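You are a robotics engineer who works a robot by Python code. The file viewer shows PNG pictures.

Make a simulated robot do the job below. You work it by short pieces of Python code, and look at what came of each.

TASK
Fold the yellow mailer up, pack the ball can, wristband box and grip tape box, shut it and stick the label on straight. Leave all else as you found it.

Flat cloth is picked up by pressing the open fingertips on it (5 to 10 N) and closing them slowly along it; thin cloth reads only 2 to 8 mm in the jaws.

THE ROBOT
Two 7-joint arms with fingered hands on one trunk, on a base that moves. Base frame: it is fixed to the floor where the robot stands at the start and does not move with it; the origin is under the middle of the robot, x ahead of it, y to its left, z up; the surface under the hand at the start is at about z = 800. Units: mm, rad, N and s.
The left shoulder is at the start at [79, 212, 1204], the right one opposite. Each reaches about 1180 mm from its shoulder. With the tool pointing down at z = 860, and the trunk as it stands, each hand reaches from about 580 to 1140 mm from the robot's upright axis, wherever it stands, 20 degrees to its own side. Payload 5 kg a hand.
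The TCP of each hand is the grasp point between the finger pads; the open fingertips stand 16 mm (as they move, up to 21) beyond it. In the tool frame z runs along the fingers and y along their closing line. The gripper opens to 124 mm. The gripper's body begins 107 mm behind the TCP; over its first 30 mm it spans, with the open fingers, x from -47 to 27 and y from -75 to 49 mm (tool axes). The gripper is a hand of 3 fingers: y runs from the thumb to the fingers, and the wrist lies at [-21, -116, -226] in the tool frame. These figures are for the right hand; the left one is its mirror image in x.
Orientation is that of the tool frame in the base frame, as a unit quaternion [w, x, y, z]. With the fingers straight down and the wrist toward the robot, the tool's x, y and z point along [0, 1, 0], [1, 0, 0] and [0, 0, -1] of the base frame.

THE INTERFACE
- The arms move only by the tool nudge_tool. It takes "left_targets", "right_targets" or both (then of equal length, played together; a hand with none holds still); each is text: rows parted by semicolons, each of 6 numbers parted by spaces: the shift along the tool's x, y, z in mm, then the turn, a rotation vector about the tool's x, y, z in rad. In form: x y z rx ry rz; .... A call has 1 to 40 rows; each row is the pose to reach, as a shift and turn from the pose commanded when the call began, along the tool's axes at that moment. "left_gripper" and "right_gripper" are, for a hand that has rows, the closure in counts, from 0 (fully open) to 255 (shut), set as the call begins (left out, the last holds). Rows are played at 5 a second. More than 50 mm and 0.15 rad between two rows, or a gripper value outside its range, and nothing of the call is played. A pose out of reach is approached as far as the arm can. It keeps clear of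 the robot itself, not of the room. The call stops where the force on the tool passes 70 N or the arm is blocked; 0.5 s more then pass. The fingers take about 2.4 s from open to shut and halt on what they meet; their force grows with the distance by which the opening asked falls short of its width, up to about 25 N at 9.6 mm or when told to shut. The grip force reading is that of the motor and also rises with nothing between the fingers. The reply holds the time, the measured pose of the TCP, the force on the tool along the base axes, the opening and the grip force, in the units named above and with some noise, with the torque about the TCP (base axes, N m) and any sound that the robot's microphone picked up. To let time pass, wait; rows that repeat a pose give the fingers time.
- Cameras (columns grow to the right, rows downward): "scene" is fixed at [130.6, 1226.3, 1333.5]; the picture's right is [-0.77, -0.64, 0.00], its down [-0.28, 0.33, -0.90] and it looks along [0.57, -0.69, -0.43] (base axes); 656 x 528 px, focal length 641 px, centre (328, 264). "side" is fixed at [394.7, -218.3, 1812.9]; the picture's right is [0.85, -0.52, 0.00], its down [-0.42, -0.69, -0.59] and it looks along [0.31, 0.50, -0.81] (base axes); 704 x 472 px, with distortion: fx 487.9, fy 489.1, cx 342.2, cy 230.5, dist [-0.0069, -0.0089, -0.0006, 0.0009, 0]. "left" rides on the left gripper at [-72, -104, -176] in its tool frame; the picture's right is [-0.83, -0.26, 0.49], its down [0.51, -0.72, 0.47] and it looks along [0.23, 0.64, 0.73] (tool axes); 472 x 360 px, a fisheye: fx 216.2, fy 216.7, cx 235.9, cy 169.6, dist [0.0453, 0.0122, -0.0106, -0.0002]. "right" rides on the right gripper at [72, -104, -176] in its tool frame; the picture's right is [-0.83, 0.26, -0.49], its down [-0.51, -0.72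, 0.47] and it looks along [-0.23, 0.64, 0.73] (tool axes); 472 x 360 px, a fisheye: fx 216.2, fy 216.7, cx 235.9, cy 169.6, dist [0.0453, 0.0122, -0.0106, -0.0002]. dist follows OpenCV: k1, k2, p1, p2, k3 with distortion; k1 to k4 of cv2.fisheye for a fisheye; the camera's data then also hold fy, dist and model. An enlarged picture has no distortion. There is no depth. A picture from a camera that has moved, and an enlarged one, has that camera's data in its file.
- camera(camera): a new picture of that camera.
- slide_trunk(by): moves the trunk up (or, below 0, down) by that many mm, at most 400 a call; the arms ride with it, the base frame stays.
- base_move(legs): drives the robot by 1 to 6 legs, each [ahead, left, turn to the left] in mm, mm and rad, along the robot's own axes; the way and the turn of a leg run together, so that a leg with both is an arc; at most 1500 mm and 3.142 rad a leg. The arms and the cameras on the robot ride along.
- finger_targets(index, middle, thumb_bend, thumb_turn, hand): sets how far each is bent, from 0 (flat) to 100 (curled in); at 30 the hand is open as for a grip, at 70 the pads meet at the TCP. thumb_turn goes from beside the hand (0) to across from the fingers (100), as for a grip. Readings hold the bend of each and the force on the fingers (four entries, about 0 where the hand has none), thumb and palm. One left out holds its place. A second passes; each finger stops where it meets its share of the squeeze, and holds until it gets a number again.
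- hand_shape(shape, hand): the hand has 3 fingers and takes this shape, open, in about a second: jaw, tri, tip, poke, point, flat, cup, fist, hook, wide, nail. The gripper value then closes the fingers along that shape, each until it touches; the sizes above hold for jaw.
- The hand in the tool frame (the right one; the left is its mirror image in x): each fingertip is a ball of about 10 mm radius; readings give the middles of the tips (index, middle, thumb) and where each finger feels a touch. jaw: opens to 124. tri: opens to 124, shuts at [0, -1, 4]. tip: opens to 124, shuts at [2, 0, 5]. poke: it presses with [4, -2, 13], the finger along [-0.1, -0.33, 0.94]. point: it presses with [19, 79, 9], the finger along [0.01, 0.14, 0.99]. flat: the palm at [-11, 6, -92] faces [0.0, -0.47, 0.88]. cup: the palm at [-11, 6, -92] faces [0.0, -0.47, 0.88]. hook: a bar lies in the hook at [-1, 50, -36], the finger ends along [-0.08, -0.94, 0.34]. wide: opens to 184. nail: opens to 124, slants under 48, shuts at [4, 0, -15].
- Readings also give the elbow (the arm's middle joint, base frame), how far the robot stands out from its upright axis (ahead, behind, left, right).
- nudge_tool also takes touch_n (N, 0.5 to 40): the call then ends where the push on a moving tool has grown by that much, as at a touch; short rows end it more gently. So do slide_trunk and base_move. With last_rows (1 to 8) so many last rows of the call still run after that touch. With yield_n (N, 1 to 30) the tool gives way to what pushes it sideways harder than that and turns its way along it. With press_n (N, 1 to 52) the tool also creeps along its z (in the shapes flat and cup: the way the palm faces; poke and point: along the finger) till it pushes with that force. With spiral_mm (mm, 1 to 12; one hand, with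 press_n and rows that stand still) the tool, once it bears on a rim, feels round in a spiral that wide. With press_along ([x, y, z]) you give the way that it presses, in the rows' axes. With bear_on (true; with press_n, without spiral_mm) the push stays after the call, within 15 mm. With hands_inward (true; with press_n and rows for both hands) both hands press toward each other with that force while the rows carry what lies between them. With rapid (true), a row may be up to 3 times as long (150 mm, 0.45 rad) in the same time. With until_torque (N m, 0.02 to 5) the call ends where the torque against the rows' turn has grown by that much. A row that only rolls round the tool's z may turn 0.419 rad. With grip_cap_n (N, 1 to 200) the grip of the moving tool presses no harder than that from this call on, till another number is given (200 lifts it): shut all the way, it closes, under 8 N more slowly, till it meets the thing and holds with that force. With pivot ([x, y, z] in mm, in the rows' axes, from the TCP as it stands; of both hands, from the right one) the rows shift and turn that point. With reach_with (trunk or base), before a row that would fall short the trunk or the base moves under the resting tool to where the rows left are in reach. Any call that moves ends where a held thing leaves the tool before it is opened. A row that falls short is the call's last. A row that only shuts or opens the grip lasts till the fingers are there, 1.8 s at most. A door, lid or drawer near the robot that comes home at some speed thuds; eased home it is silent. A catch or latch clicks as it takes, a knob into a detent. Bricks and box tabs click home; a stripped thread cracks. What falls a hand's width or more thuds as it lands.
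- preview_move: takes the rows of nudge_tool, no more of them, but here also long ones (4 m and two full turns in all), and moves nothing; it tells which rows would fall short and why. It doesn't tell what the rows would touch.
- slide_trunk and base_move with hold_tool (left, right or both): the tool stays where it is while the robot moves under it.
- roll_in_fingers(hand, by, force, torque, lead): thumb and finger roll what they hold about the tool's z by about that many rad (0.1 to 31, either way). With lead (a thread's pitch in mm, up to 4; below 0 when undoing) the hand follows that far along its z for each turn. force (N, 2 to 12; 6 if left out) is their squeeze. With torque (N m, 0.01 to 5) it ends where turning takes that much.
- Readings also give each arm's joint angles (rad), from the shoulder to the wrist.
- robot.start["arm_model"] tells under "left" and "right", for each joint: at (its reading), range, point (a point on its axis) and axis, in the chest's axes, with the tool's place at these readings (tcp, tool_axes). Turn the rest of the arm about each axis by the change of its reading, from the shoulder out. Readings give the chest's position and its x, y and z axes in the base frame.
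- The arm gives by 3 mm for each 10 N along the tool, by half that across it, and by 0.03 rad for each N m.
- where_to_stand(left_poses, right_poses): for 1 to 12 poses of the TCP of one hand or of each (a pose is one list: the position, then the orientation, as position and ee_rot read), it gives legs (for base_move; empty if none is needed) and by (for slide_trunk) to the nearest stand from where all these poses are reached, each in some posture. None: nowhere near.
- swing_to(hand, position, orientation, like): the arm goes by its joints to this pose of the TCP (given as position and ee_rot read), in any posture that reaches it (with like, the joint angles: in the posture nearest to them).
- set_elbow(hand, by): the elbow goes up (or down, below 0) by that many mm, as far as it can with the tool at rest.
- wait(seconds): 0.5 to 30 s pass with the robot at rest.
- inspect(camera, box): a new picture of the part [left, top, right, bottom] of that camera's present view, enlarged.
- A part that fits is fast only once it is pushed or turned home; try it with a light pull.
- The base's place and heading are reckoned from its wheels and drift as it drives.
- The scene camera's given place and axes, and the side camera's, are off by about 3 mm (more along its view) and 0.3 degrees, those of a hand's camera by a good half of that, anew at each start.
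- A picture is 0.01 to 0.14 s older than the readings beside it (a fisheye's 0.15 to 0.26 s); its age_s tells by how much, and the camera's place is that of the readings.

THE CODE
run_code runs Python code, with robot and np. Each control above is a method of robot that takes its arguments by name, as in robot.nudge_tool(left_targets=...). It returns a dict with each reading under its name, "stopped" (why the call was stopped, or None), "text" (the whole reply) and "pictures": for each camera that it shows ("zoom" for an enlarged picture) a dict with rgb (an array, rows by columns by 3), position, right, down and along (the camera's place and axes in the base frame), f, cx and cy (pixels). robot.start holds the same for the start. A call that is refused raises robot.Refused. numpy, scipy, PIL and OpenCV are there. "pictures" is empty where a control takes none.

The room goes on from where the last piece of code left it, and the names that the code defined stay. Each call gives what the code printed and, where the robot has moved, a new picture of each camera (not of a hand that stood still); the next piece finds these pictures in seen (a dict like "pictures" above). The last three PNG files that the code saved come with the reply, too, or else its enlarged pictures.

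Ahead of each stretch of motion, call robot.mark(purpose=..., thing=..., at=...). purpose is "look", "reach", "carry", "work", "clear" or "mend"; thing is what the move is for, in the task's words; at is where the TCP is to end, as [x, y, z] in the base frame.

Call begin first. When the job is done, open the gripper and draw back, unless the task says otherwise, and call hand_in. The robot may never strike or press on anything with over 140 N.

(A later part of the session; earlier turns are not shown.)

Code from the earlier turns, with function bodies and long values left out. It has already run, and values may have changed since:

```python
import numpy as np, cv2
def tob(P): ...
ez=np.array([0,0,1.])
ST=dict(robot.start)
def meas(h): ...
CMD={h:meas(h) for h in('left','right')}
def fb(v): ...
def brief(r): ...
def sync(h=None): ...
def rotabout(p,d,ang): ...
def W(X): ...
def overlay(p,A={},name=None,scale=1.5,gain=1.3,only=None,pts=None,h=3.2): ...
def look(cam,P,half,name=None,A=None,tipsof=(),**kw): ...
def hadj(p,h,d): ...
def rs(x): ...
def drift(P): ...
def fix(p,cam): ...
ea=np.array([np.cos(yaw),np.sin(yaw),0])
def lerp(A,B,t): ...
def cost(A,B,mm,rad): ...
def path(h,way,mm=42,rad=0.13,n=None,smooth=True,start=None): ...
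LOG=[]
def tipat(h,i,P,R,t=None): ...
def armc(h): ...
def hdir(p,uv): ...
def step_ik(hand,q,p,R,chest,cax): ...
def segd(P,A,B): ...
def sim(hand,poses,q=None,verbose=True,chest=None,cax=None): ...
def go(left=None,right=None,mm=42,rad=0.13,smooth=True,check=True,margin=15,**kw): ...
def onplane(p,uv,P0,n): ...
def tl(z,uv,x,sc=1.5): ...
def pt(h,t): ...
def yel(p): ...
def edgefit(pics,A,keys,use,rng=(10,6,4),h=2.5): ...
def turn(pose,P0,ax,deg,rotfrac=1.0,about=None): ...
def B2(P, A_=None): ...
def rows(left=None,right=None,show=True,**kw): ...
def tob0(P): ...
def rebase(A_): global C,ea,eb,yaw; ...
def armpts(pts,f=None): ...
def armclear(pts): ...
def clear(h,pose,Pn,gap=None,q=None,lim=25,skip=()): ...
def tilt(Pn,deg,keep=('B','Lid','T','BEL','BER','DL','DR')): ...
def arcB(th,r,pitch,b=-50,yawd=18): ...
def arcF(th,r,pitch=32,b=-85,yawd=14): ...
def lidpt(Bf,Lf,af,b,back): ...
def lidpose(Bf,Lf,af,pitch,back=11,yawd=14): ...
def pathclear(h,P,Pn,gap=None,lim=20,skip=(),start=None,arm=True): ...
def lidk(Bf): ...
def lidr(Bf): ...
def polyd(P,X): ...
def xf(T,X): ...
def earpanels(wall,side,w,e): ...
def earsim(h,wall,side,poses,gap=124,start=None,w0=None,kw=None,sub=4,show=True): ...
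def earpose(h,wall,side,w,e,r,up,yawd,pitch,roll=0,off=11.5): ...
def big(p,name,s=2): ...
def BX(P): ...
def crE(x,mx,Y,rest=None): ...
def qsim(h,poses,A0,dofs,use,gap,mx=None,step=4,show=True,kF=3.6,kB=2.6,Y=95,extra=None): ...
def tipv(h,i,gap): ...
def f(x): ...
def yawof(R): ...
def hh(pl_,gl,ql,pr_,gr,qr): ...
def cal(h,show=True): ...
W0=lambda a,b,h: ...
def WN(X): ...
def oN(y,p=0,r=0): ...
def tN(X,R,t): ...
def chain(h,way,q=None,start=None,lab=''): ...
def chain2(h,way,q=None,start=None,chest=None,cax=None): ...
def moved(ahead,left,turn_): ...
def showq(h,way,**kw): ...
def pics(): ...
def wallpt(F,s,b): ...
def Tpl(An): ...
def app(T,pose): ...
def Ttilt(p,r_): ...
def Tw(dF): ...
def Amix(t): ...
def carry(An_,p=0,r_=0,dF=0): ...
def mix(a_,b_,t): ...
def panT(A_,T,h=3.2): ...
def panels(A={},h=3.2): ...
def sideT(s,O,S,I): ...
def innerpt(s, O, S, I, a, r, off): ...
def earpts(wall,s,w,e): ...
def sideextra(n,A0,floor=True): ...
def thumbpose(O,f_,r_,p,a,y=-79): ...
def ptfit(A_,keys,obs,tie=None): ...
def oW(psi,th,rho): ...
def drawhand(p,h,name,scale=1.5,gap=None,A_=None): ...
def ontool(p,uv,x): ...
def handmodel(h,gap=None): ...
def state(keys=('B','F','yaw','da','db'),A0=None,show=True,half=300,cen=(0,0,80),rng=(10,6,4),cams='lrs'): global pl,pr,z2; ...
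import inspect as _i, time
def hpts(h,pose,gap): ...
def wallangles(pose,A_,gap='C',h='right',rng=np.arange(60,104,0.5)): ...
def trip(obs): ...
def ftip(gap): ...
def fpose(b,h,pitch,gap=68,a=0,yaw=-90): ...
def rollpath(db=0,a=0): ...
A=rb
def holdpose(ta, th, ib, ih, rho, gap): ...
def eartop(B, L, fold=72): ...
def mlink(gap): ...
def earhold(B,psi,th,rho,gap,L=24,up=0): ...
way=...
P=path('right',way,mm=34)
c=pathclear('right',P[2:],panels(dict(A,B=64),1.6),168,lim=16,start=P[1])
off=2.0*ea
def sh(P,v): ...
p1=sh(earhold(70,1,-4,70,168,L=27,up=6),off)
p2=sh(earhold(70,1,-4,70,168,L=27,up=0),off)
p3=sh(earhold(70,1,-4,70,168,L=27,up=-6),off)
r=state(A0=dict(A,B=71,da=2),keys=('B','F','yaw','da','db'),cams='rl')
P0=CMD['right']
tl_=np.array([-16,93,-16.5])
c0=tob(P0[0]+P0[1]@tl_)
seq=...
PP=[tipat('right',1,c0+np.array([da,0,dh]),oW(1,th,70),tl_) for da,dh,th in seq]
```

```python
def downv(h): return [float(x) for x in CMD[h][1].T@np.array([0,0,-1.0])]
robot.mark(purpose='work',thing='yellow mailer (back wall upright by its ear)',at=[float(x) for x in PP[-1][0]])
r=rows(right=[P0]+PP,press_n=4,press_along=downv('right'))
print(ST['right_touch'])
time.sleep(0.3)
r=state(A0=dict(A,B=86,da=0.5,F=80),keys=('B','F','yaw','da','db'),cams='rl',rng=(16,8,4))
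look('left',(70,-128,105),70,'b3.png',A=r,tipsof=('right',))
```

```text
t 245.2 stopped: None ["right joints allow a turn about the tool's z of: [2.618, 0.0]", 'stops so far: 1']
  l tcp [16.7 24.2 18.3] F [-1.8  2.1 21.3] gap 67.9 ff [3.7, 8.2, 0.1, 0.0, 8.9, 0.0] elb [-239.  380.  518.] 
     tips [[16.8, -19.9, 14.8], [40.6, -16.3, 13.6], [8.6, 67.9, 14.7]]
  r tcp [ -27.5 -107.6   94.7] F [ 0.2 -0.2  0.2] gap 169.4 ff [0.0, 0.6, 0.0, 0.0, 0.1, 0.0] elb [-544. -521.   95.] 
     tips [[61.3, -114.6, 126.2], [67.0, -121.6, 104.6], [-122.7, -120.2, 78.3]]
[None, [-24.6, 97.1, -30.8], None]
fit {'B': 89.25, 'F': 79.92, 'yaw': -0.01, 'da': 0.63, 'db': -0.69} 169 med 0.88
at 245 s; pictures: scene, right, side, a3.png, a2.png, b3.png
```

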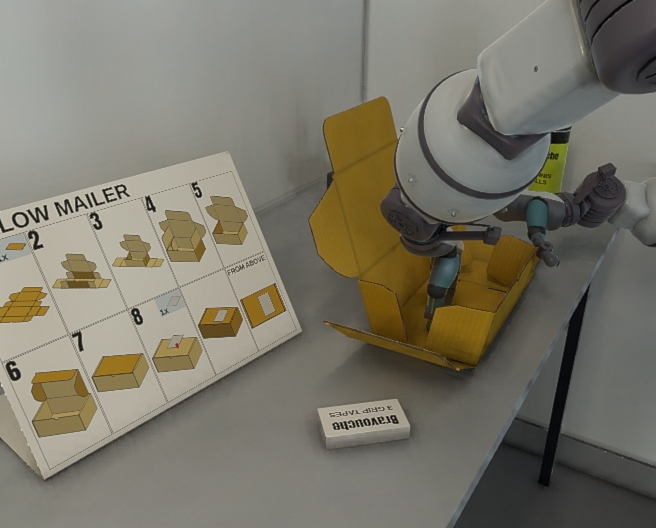

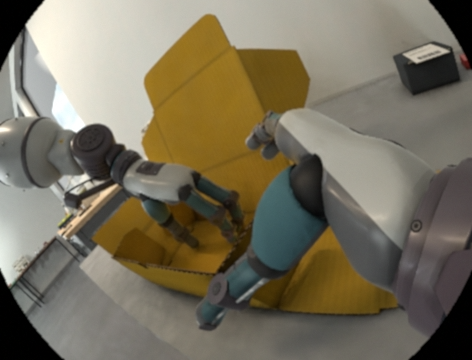

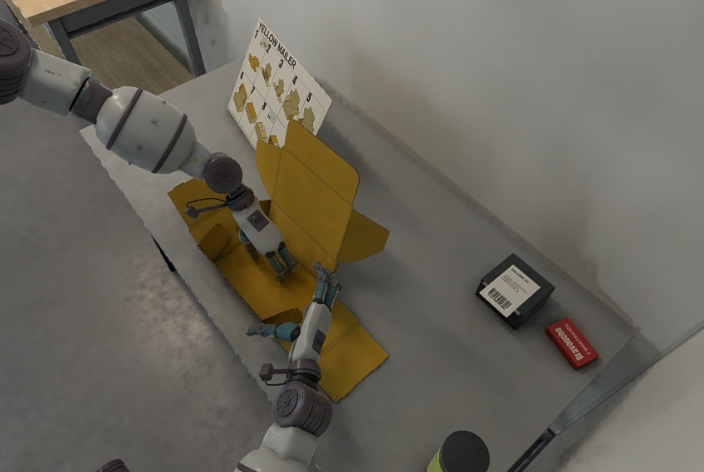

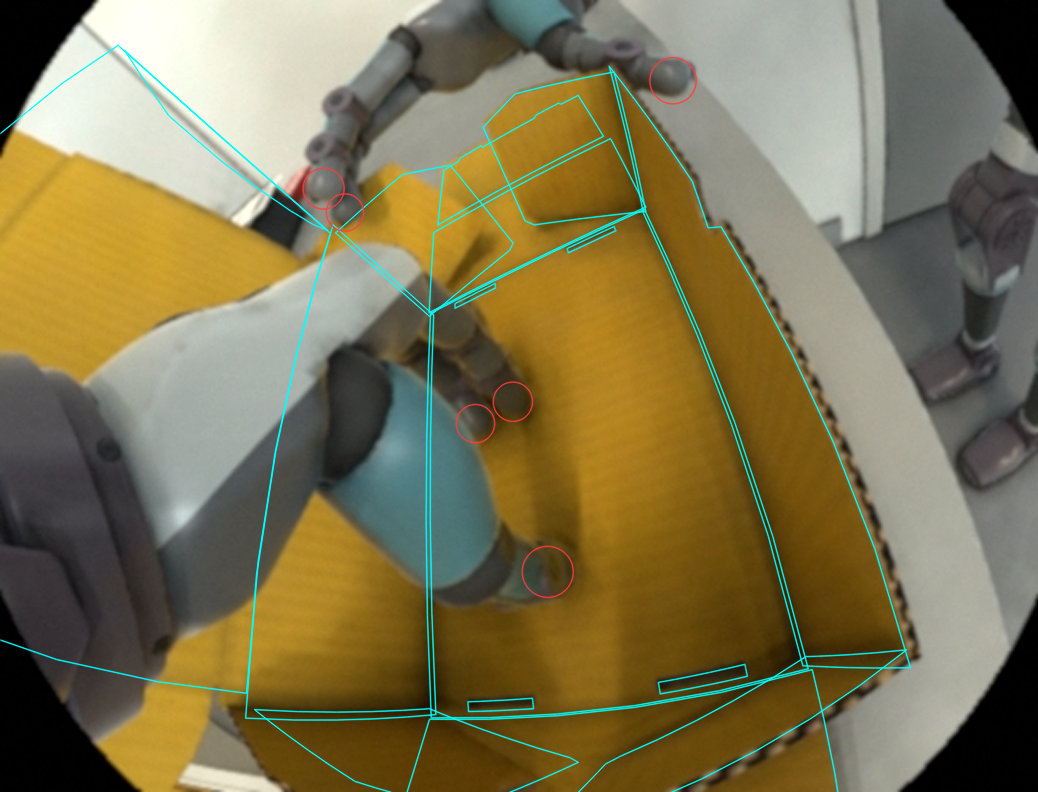

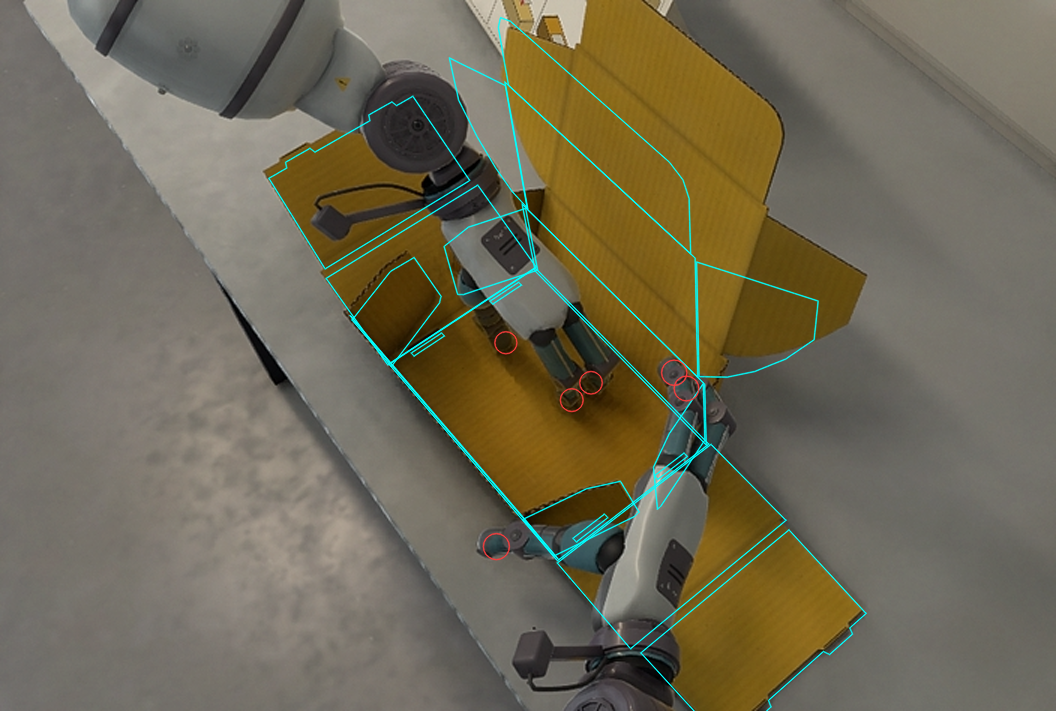

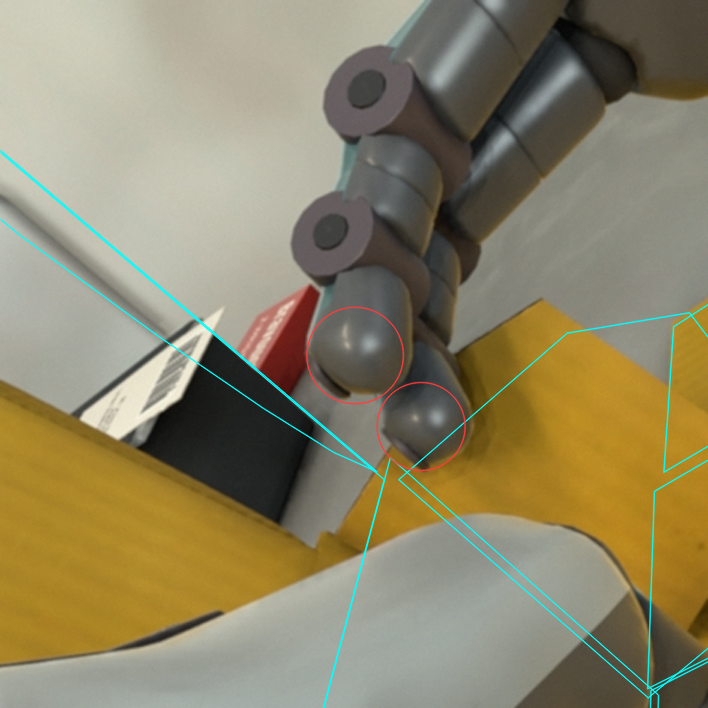

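```python
print(LOG[-1])
r=state(A0=dict(A,B=70.5,da=0.5,F=80,BER=60),keys=('B','F','yaw','da','db'),cams='rl',rng=(10,6,4))
cal('right')
print(tob(CMD['right'][0]),tob(PP[-1][0]))
look('side',(70,-128,105),70,'b3.png',A=r,tipsof=('right',))
```

```text
clock: 245.2
left_position: [566.9, 420.8, 818.3]
left_ee_rot: [0.004, 0.983, 0.184, -0.001]
left_force: [-2.1, 1.8, 21.3]
left_still pressing with: 20
left_ft_torque: [-0.06, 0.0, -0.03]
left_finger_gap: 67.9
left_gripper_force: 0.1
left_shape: wide
left_bend: [48.0, 48.0, 48.0, 100.0]
left_finger forces: [3.7, 8.2, 0.1, 0.0, 8.9, 0.0]
left_fingertips: [[-8.4, 43.2, 3.9], [15.7, 44.3, 5.0], [0.5, -44.5, 3.3]]
left_touch: [[-13.9, 46.0, 16.1], [12.0, 43.0, 15.9], [-5.3, -51.0, 16.5]]
left_joint angles: [1.81, 0.717, -2.227, 1.618, -0.826, 0.449, 1.96]
left_elbow: [252.7, 726.8, 1317.6]
right_position: [546.4, 283.3, 894.7]
right_ee_rot: [-0.384, 0.473, 0.667, 0.43]
right_force: [0.2, -0.2, 0.2]
right_ft_torque: [-0.03, -0.06, 0.02]
right_finger_gap: 169.4
right_gripper_force: 0.0
right_shape: wide
right_bend: [20.0, 20.0, 0.0, 100.0]
right_finger forces: [0.0, 0.6, 0.0, 0.0, 0.1, 0.0]
right_fingertips: [[8.6, 93.3, -11.8], [-14.7, 94.3, -10.8], [-0.1, -96.7, -12.0]]
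right_touch: [-, [-24.6, 97.1, -30.8], -]
right_joint angles: [0.188, 0.358, -0.305, 1.915, 1.257, -0.497, 0.257]
right_elbow: [109.4, -213.5, 895.4]
right joints allow a turn about the tool's z of: [2.618, 0.0]
trunk travel left (down, up): [-528.0, 35.0]
robot x, y, heading: [-17.9, 133.2, 0.253]
stands out: [711.0, 260.0, 602.0, 452.0]
chest position: [-7.9, 135.2, 1350.3]
chest axes: [[0.9368, 0.2427, -0.2518], [-0.2508, 0.968, 0.0001], [0.2438, 0.063, 0.9678]]
stops so far: 1
fit {'B': 72.3, 'F': 81.01, 'yaw': -0.78, 'da': -1.84, 'db': 2.19} 305 med 0.89
cmd-meas right [-0.4 -0.7  1. ]
[ -27.87362146 -108.35308388   95.65546012] [ -28.21111505 -108.95639109   94.82940839]
at 245 s; pictures: scene, side, a3.png, a2.png, b3.png
```

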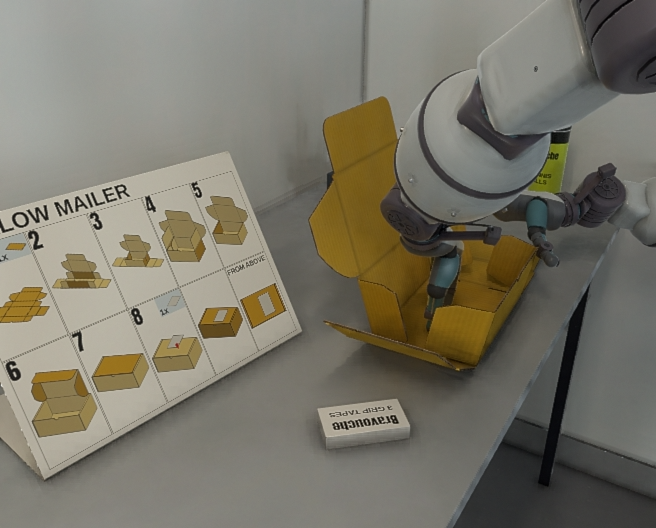

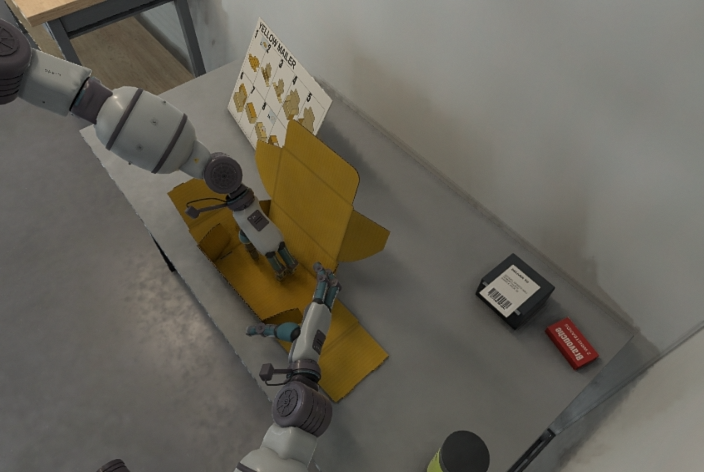

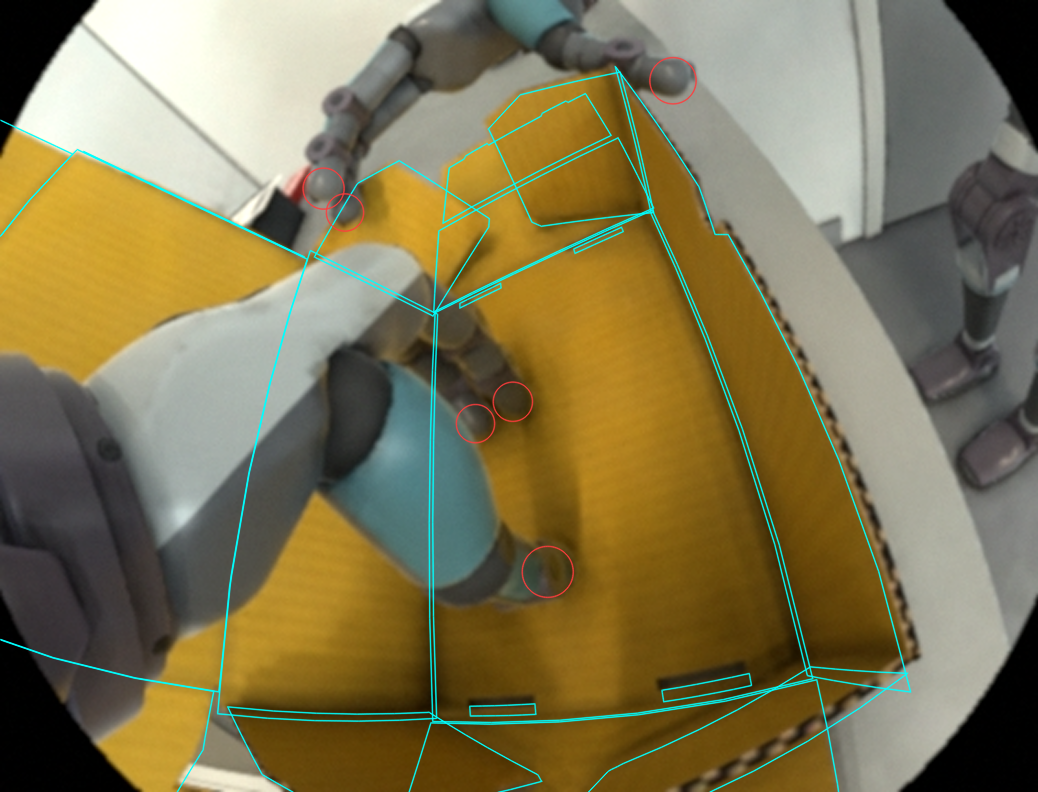

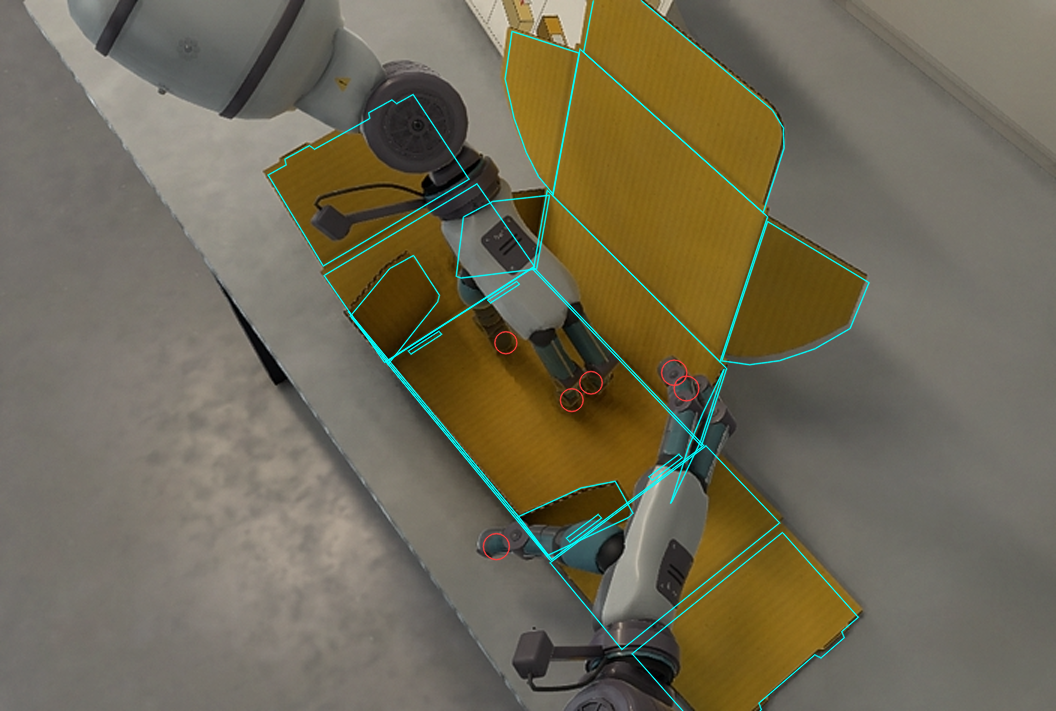

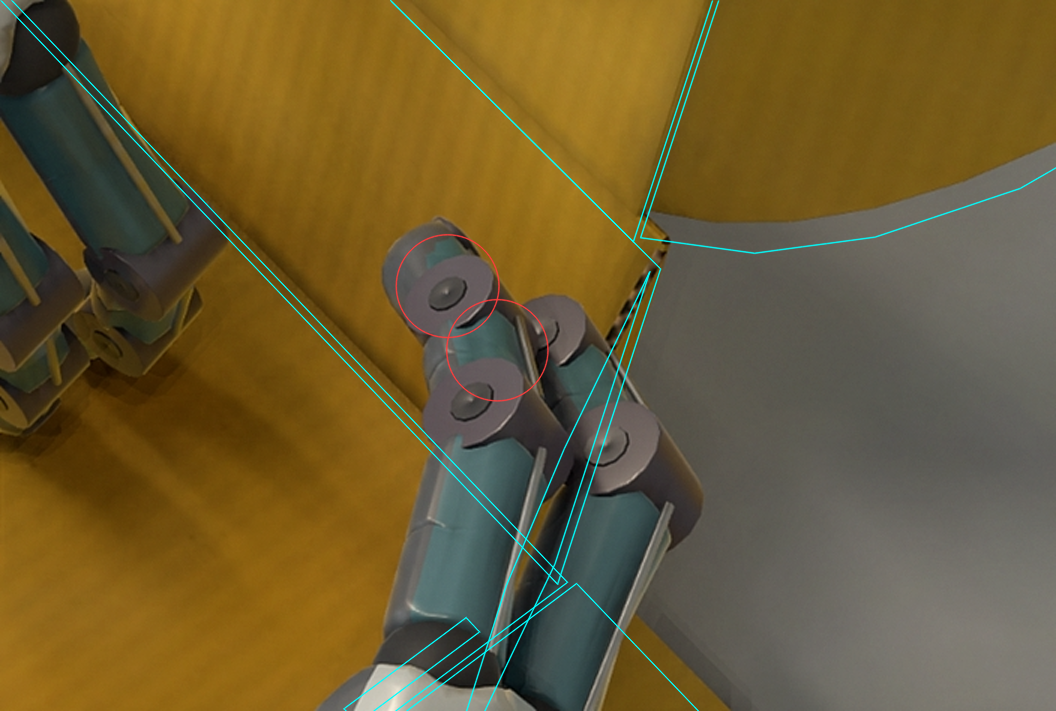

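```python
P0=CMD['right']
PP=[sh(P0,-ez*2-ea*1),sh(P0,-ez*4-ea*3),sh(P0,-ez*5.5-ea*6),sh(P0,-ez*6-ea*8),sh(P0,-ez*6-ea*8)]
robot.mark(purpose='work',thing='yellow mailer (back wall upright by its ear)',at=[float(x) for x in PP[-1][0]])
r=rows(right=PP,press_n=5,press_along=downv('right'),bear_on=True)
print(ST['right_touch'])
time.sleep(0.3)
def bestB(A0,Bs=(70,76,82,88),keys=('B','F','yaw','da','db')):
    return [ {k:v for k,v in state(A0=dict(A0,B=b),keys=keys,cams='rl',show=False).items() if k in keys} for b in Bs]
r=state(A0=dict(A,B=80,da=0.5,F=80),keys=('B','F','yaw','da','db'),cams='rl',rng=(16,8,4))
look('left',(70,-128,105),70,'b3.png',A=r,tipsof=('right',))
```

```text
t 246.7 stopped: None ["right joints allow a turn about the tool's z of: [2.618, 0.0]", 'stops so far: 1']
  l tcp [16.9 23.8 18.2] F [-0.6  1.8 20.6] gap 67.5 ff [6.3, 6.2, 0.1, 0.0, 8.1, 0.0] elb [-238.  377.  518.] 
     tips [[17.3, -20.2, 14.5], [41.2, -16.5, 13.4], [8.5, 67.5, 14.7]]
  r tcp [ -34.9 -108.9   91.4] F [0.2 0.2 4.8] gap 169.4 ff [0.1, 4.9, 0.0, 0.1, 0.0, 0.1] elb [-555. -526.   92.] 
     tips [[53.4, -115.8, 124.2], [59.4, -122.9, 102.8], [-129.9, -121.3, 73.7]]
[None, [-24.1, 97.4, -31.9], None]
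fit {'B': 77.87, 'F': 80.01, 'yaw': -0.04, 'da': 1.37, 'db': 1.7} 287 med 0.75
at 247 s; pictures: scene, right, side, a3.png, a2.png, b3.png
```

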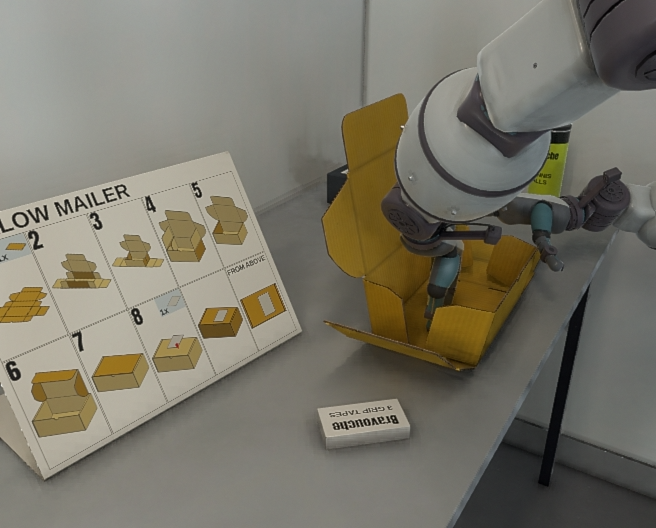

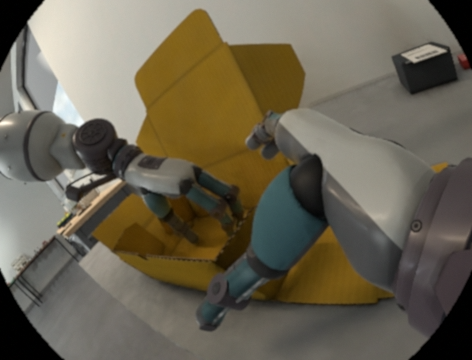

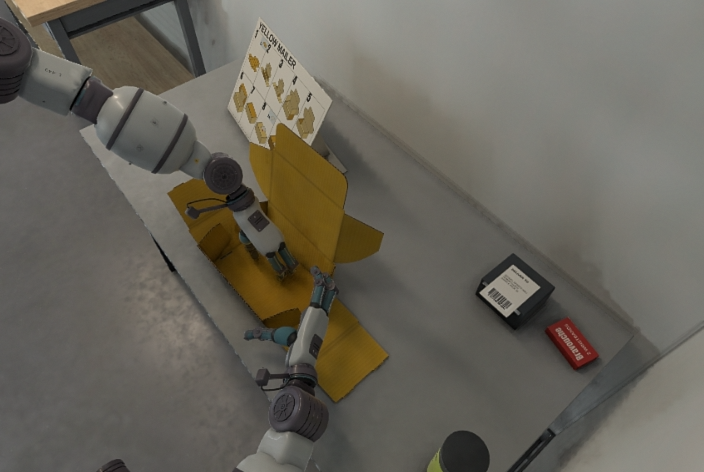

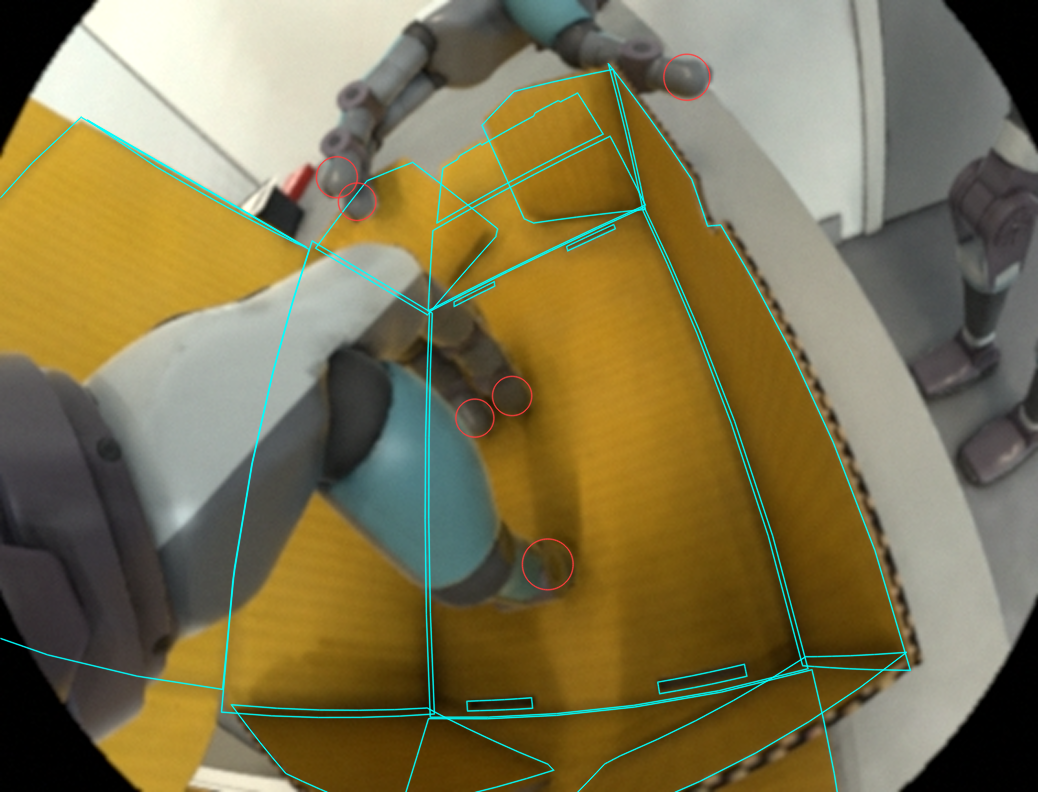

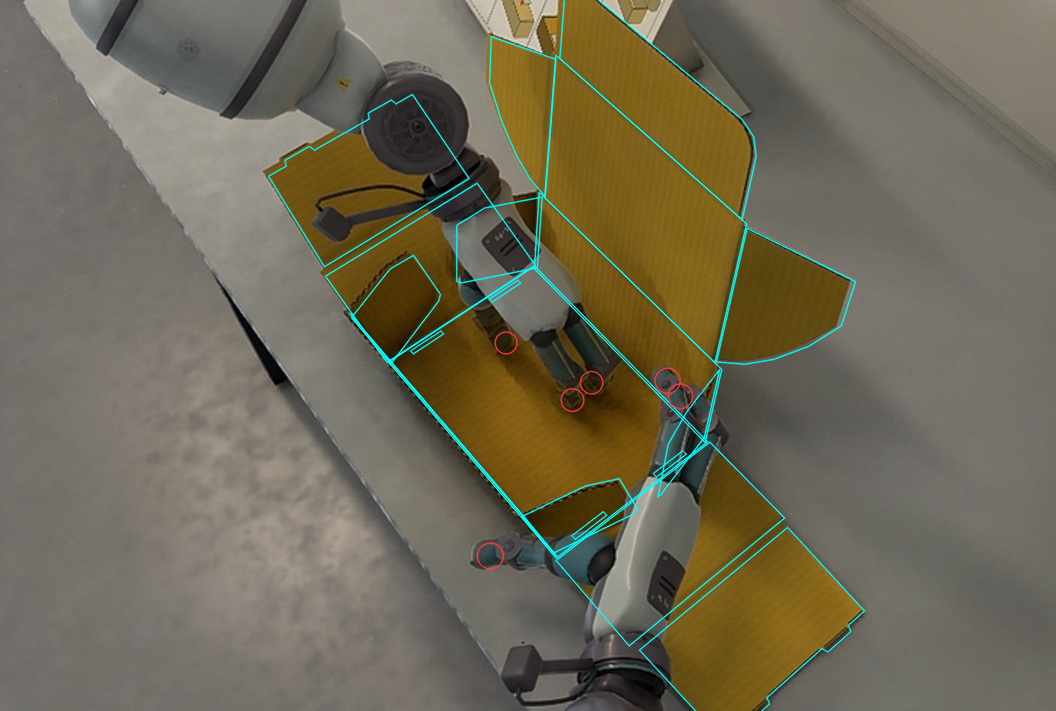

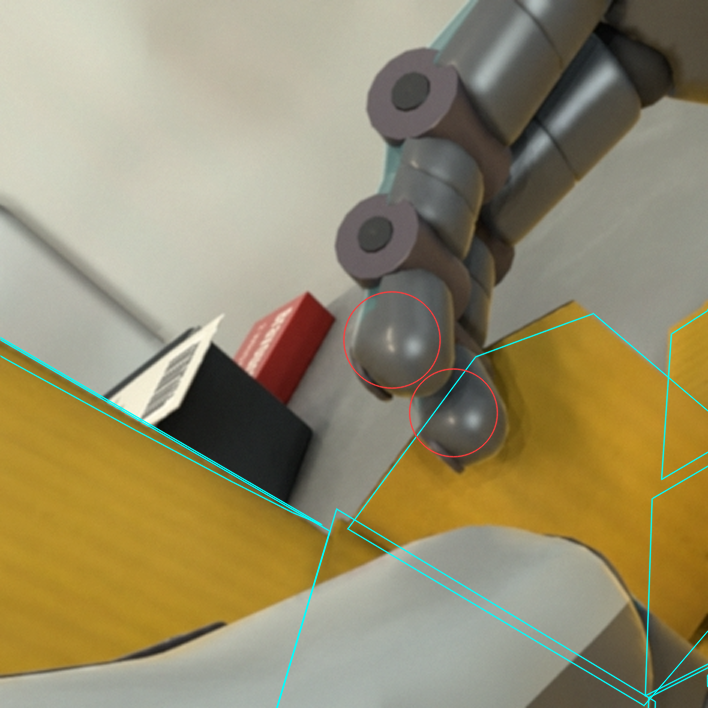

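```python
cal('right')
P0=CMD['right']; m=meas('right')
t0=np.array([-15.5,97.4,-31.9]); t1=np.array([-15.8,82,-13.7])
c0=tob(P0[0]+P0[1]@t0); print('contact link centre cmd',c0,'meas',tob(m[0]+m[1]@t0))
Pe=tipat('right',1,c0+np.array([-15.5,1.5,-2.0]),oW(-2,12,70),t1)
print(tob(P0[0]).round(1),tob(Pe[0]).round(1),[tob(Pe[0]+Pe[1]@tipv('right',i,123)).round(0).tolist() for i in range(3)])
print(wallangles(Pe,A,123)['F'],clear('right',Pe,panels(dict(A,B=87,F=87,BER=68),1.6),123,lim=12))
showq('right',[Pe])
```

```text
cmd-meas right [-0.6  0.5 -3.2]
contact link centre cmd [  60.61788769 -142.39797031  106.67792219] meas [  61.20709085 -142.93385436  109.89546785]
[ -35.5 -108.3   88.2] [ -36.5 -119.8   97.6] [[32.0, -115.0, 119.0], [37.0, -124.0, 96.0], [-106.0, -114.0, 81.0]]
{'thumb': np.float64(85.0)} {'F:thumb': 3, 'FER:thumb': 3, 'BER:middle': -5}
   [ -37. -120.   98.] [ 0.14  0.35 -0.28  1.96  1.18 -0.48  0.31] e0 elb [-570. -520.   91.] {'can': 182, 'tab': 71, 'wall': 85, 'board': 536}
at 247 s; pictures: scene, side
```

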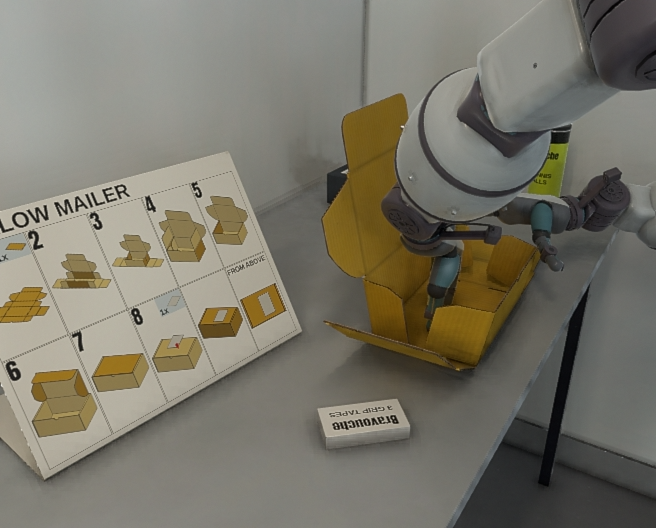

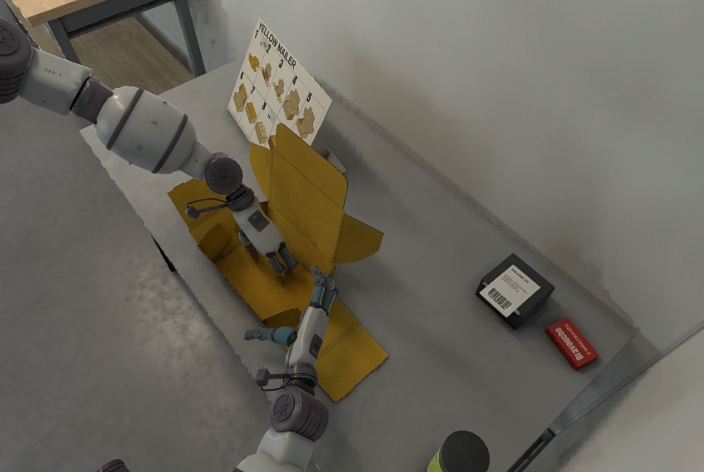

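```python
PP=[lerp(P0,Pe,t) for t in (0.5,0.85,1,1,1,1)]
robot.mark(purpose='work',thing='yellow mailer (hold front and back walls upright)',at=[float(x) for x in Pe[0]])
r=rows(right=PP,right_gripper=86,press_n=8,press_along=downv('right'),bear_on=True)
print(ST['right_touch'],ST['right_fingertips'])
time.sleep(0.3)
r=state(A0=dict(A,B=86,da=1,db=1,F=85),keys=('B','F','yaw','da','db'),cams='rl',rng=(16,8,4))
look('left',(0,-128,95),120,'b3.png',A=r,tipsof=('right',))
```

```text
t 248.5 stopped: None ["right joints allow a turn about the tool's z of: [2.618, 0.0]", 'stops so far: 1']
  l tcp [17.2 24.4 18.4] F [-1.9  0.8 21.1] gap 67.5 ff [2.9, 8.7, 0.0, 0.0, 9.4, 0.0] elb [-238.  380.  517.] 
     tips [[17.1, -19.4, 13.5], [41.9, -16.1, 14.2], [8.7, 67.2, 13.7]]
  r tcp [ -37.2 -120.2   98.1] F [-0.8 -0.1 -0.2] gap 116.0 ff [0.0, 0.1, 0.0, 0.0, 0.4, 0.1] elb [-566. -522.   91.] 
     tips [[30.7, -115.2, 117.3], [34.1, -122.5, 94.6], [-107.1, -117.1, 83.3]]
[None, None, [1.8, -59.7, -6.0]] [[7.9, 70.2, 4.5], [-16.2, 69.4, 5.5], [-0.7, -71.5, 1.5]]
fit {'B': 88.79, 'F': 81.26, 'yaw': -0.14, 'da': 0.81, 'db': 2.29} 162 med 1.11
at 249 s; pictures: scene, right, side, a3.png, a2.png, b3.png
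```

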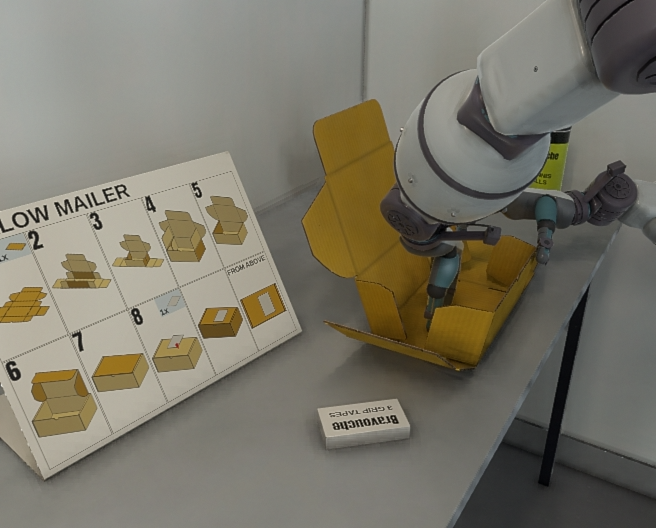

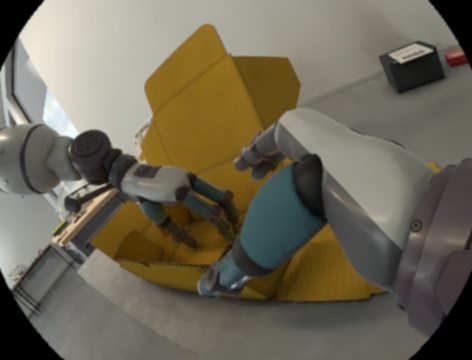

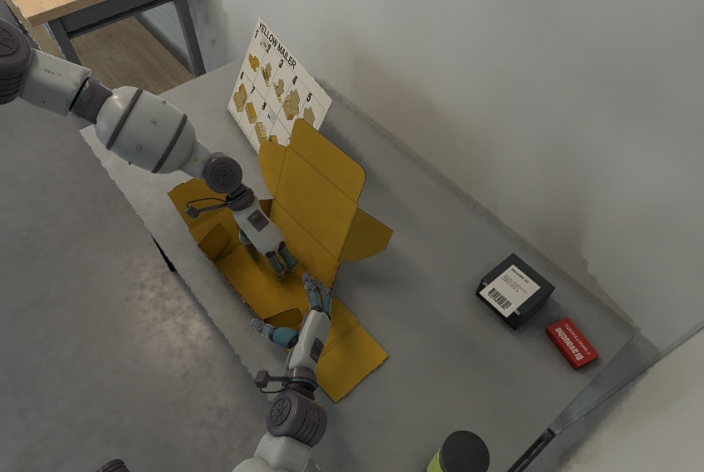

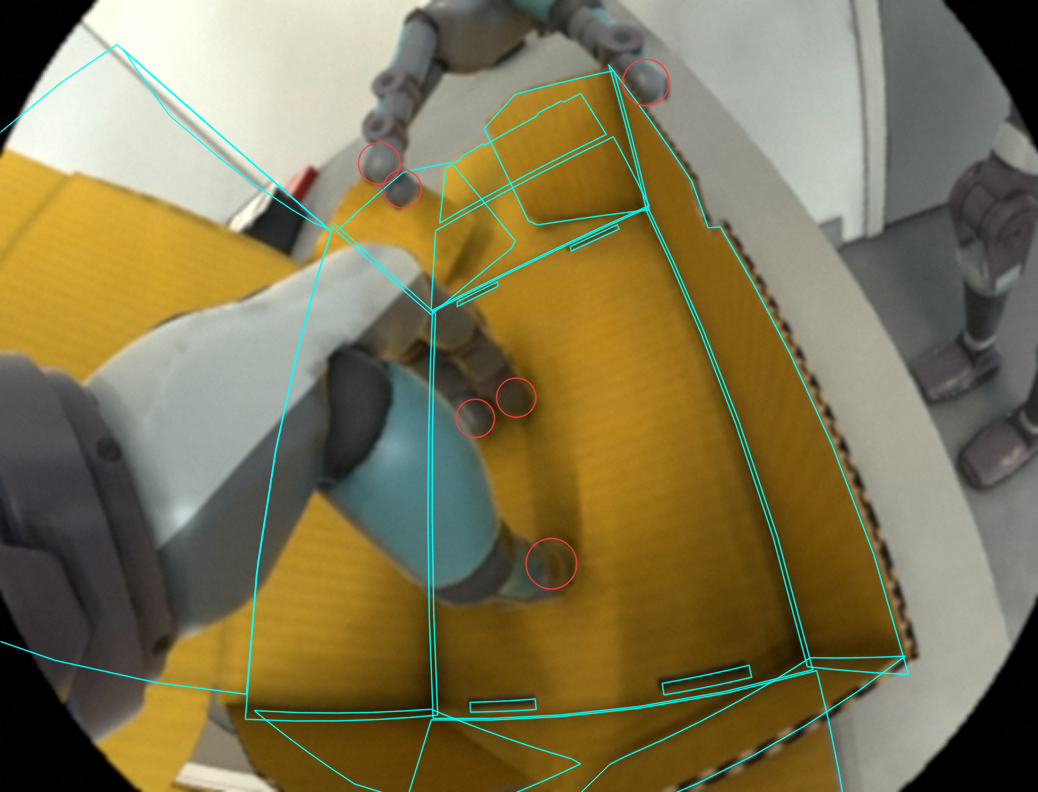

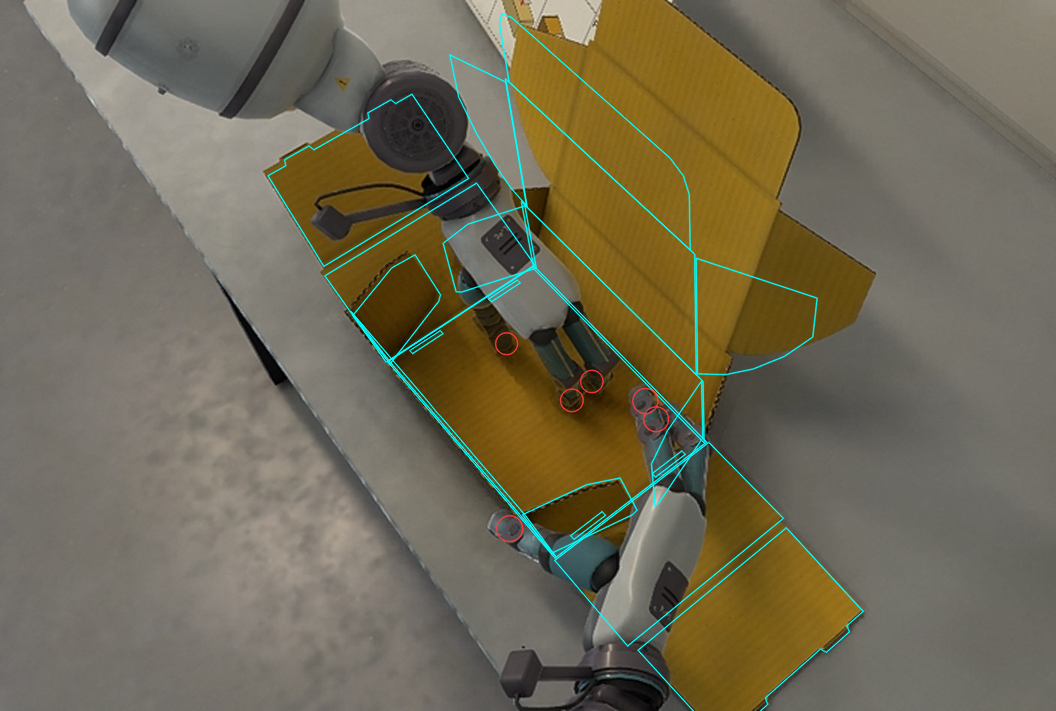

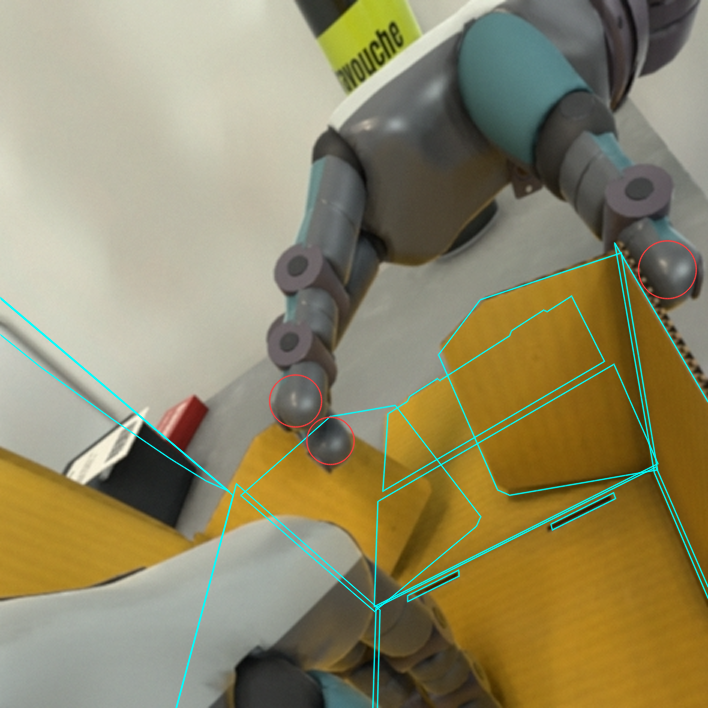

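```python
r=state(A0=dict(A,B=69.5,da=1,db=1,F=81),keys=('B','F','yaw','da','db'),cams='rl',show=False)
Ac=r
cal('right')
tl_=np.array([-15.5,95.5,-24.])
E,u=eartop(Ac['B'],21,70); E=E+np.array([Ac['da'],Ac['db'],0]); print(E)
def onear(dv,th,psi=1): return tipat('right',1,E+np.array(dv),oW(psi,th,70),tl_)
way=[onear((-48,-6,36),4,-0.5),onear((-22,-3,34),-3),onear((0,0,19),-4),onear((0,0,8),-4)]
P=path('right',way,mm=24)+[onear((-0.5,0,2.5),-4)]*2
for p_ in P: print(tob(p_[0]).round(0),end=' ')
print()
for g in (122,145,168): print(g,pathclear('right',P[:-3],panels(Ac,1.6),g,lim=10))
```

```text
fit {'B': 69.44, 'F': 81.88, 'yaw': -0.18, 'da': 0.01, 'db': 1.35} 287 med 0.73
cmd-meas right [ 1.   0.3 -1.4]
[  96.70160737 -129.83242301   97.76004632]
[ -41. -114.  114.] [ -41. -108.  132.] [ -25. -107.  140.] [  -7. -105.  135.] [   1. -104.  119.] [   1. -104.  113.] [   1. -104.  113.] 
122 {'F:thumb': (-3, 1), 'FER:thumb': (-2, 1), 'BER:middle': (-2, 1)}
145 {'F:thumb': (6, 1), 'FER:thumb': (7, 1), 'BER:middle': (-3, 1)}
168 {'BER:middle': (-4, 1)}
at 249 s; pictures: scene, side, 803_zoom.png
```

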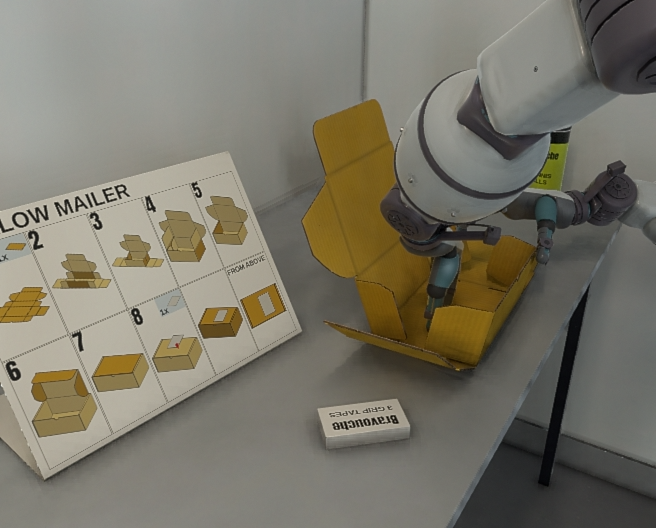

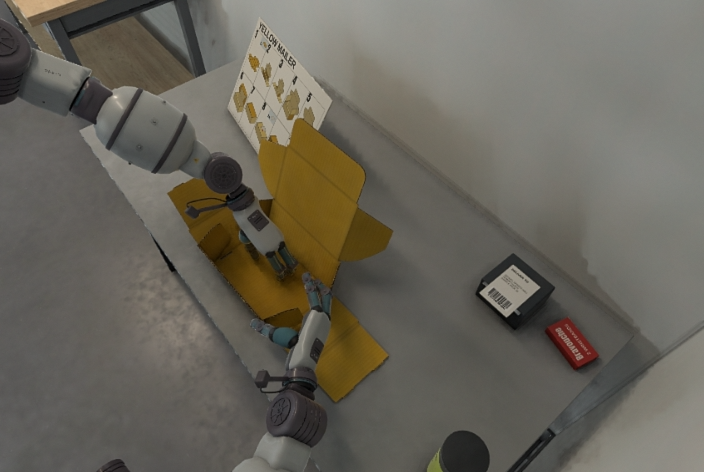

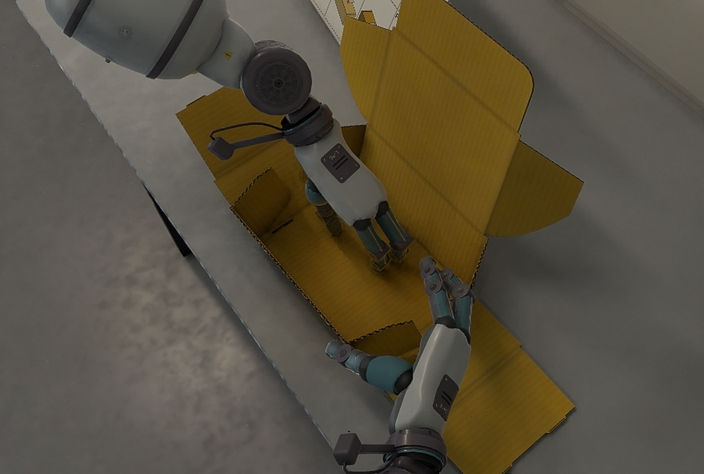

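```python
P[0]=(W((-44,-119,116)),P[0][1]); P[1]=(W((-42,-112,134)),P[1][1])
robot.mark(purpose='mend',thing='yellow mailer (back right ear)',at=[float(x) for x in P[-1][0]])
r=rows(right=P,right_gripper=22)
print(ST['right_touch'],ST['right_fingertips'])
time.sleep(0.3)
r=state(A0=Ac,keys=('B','F','yaw','da','db'),cams='rl',show=False)
look('left',(80,-128,95),80,'b3.png',A=r,tipsof=('right',))
```

```text
t 250.5 stopped: None ["right joints allow a turn about the tool's z of: [2.443, -3.316]", 'stops so far: 1']
  l tcp [16.3 24.4 18.8] F [ 0.2  0.2 22.1] gap 66.8 ff [1.0, 7.8, 0.0, 0.0, 12.0, 0.0] elb [-239.  376.  521.] 
     tips [[17.2, -18.2, 14.1], [39.8, -16.1, 15.0], [7.7, 67.2, 14.6]]
  r tcp [   0.6 -103.8  114.2] F [0.9 0.9 4.9] gap 168.9 ff [0.1, 4.3, 0.0, 0.1, 0.1, 0.0] elb [-506. -487.   85.] 
     tips [[95.3, -111.2, 120.9], [94.9, -117.9, 99.3], [-95.1, -116.3, 123.6]]
[None, [-21.5, 98.9, -28.2], None] [[8.4, 94.1, -12.3], [-14.2, 94.8, -11.1], [-0.2, -96.2, -12.0]]
fit {'B': 68.59, 'F': 80.25, 'yaw': -0.34, 'da': 0.6, 'db': 1.22} 289 med 0.78
at 251 s; pictures: scene, right, side, b3.png
```

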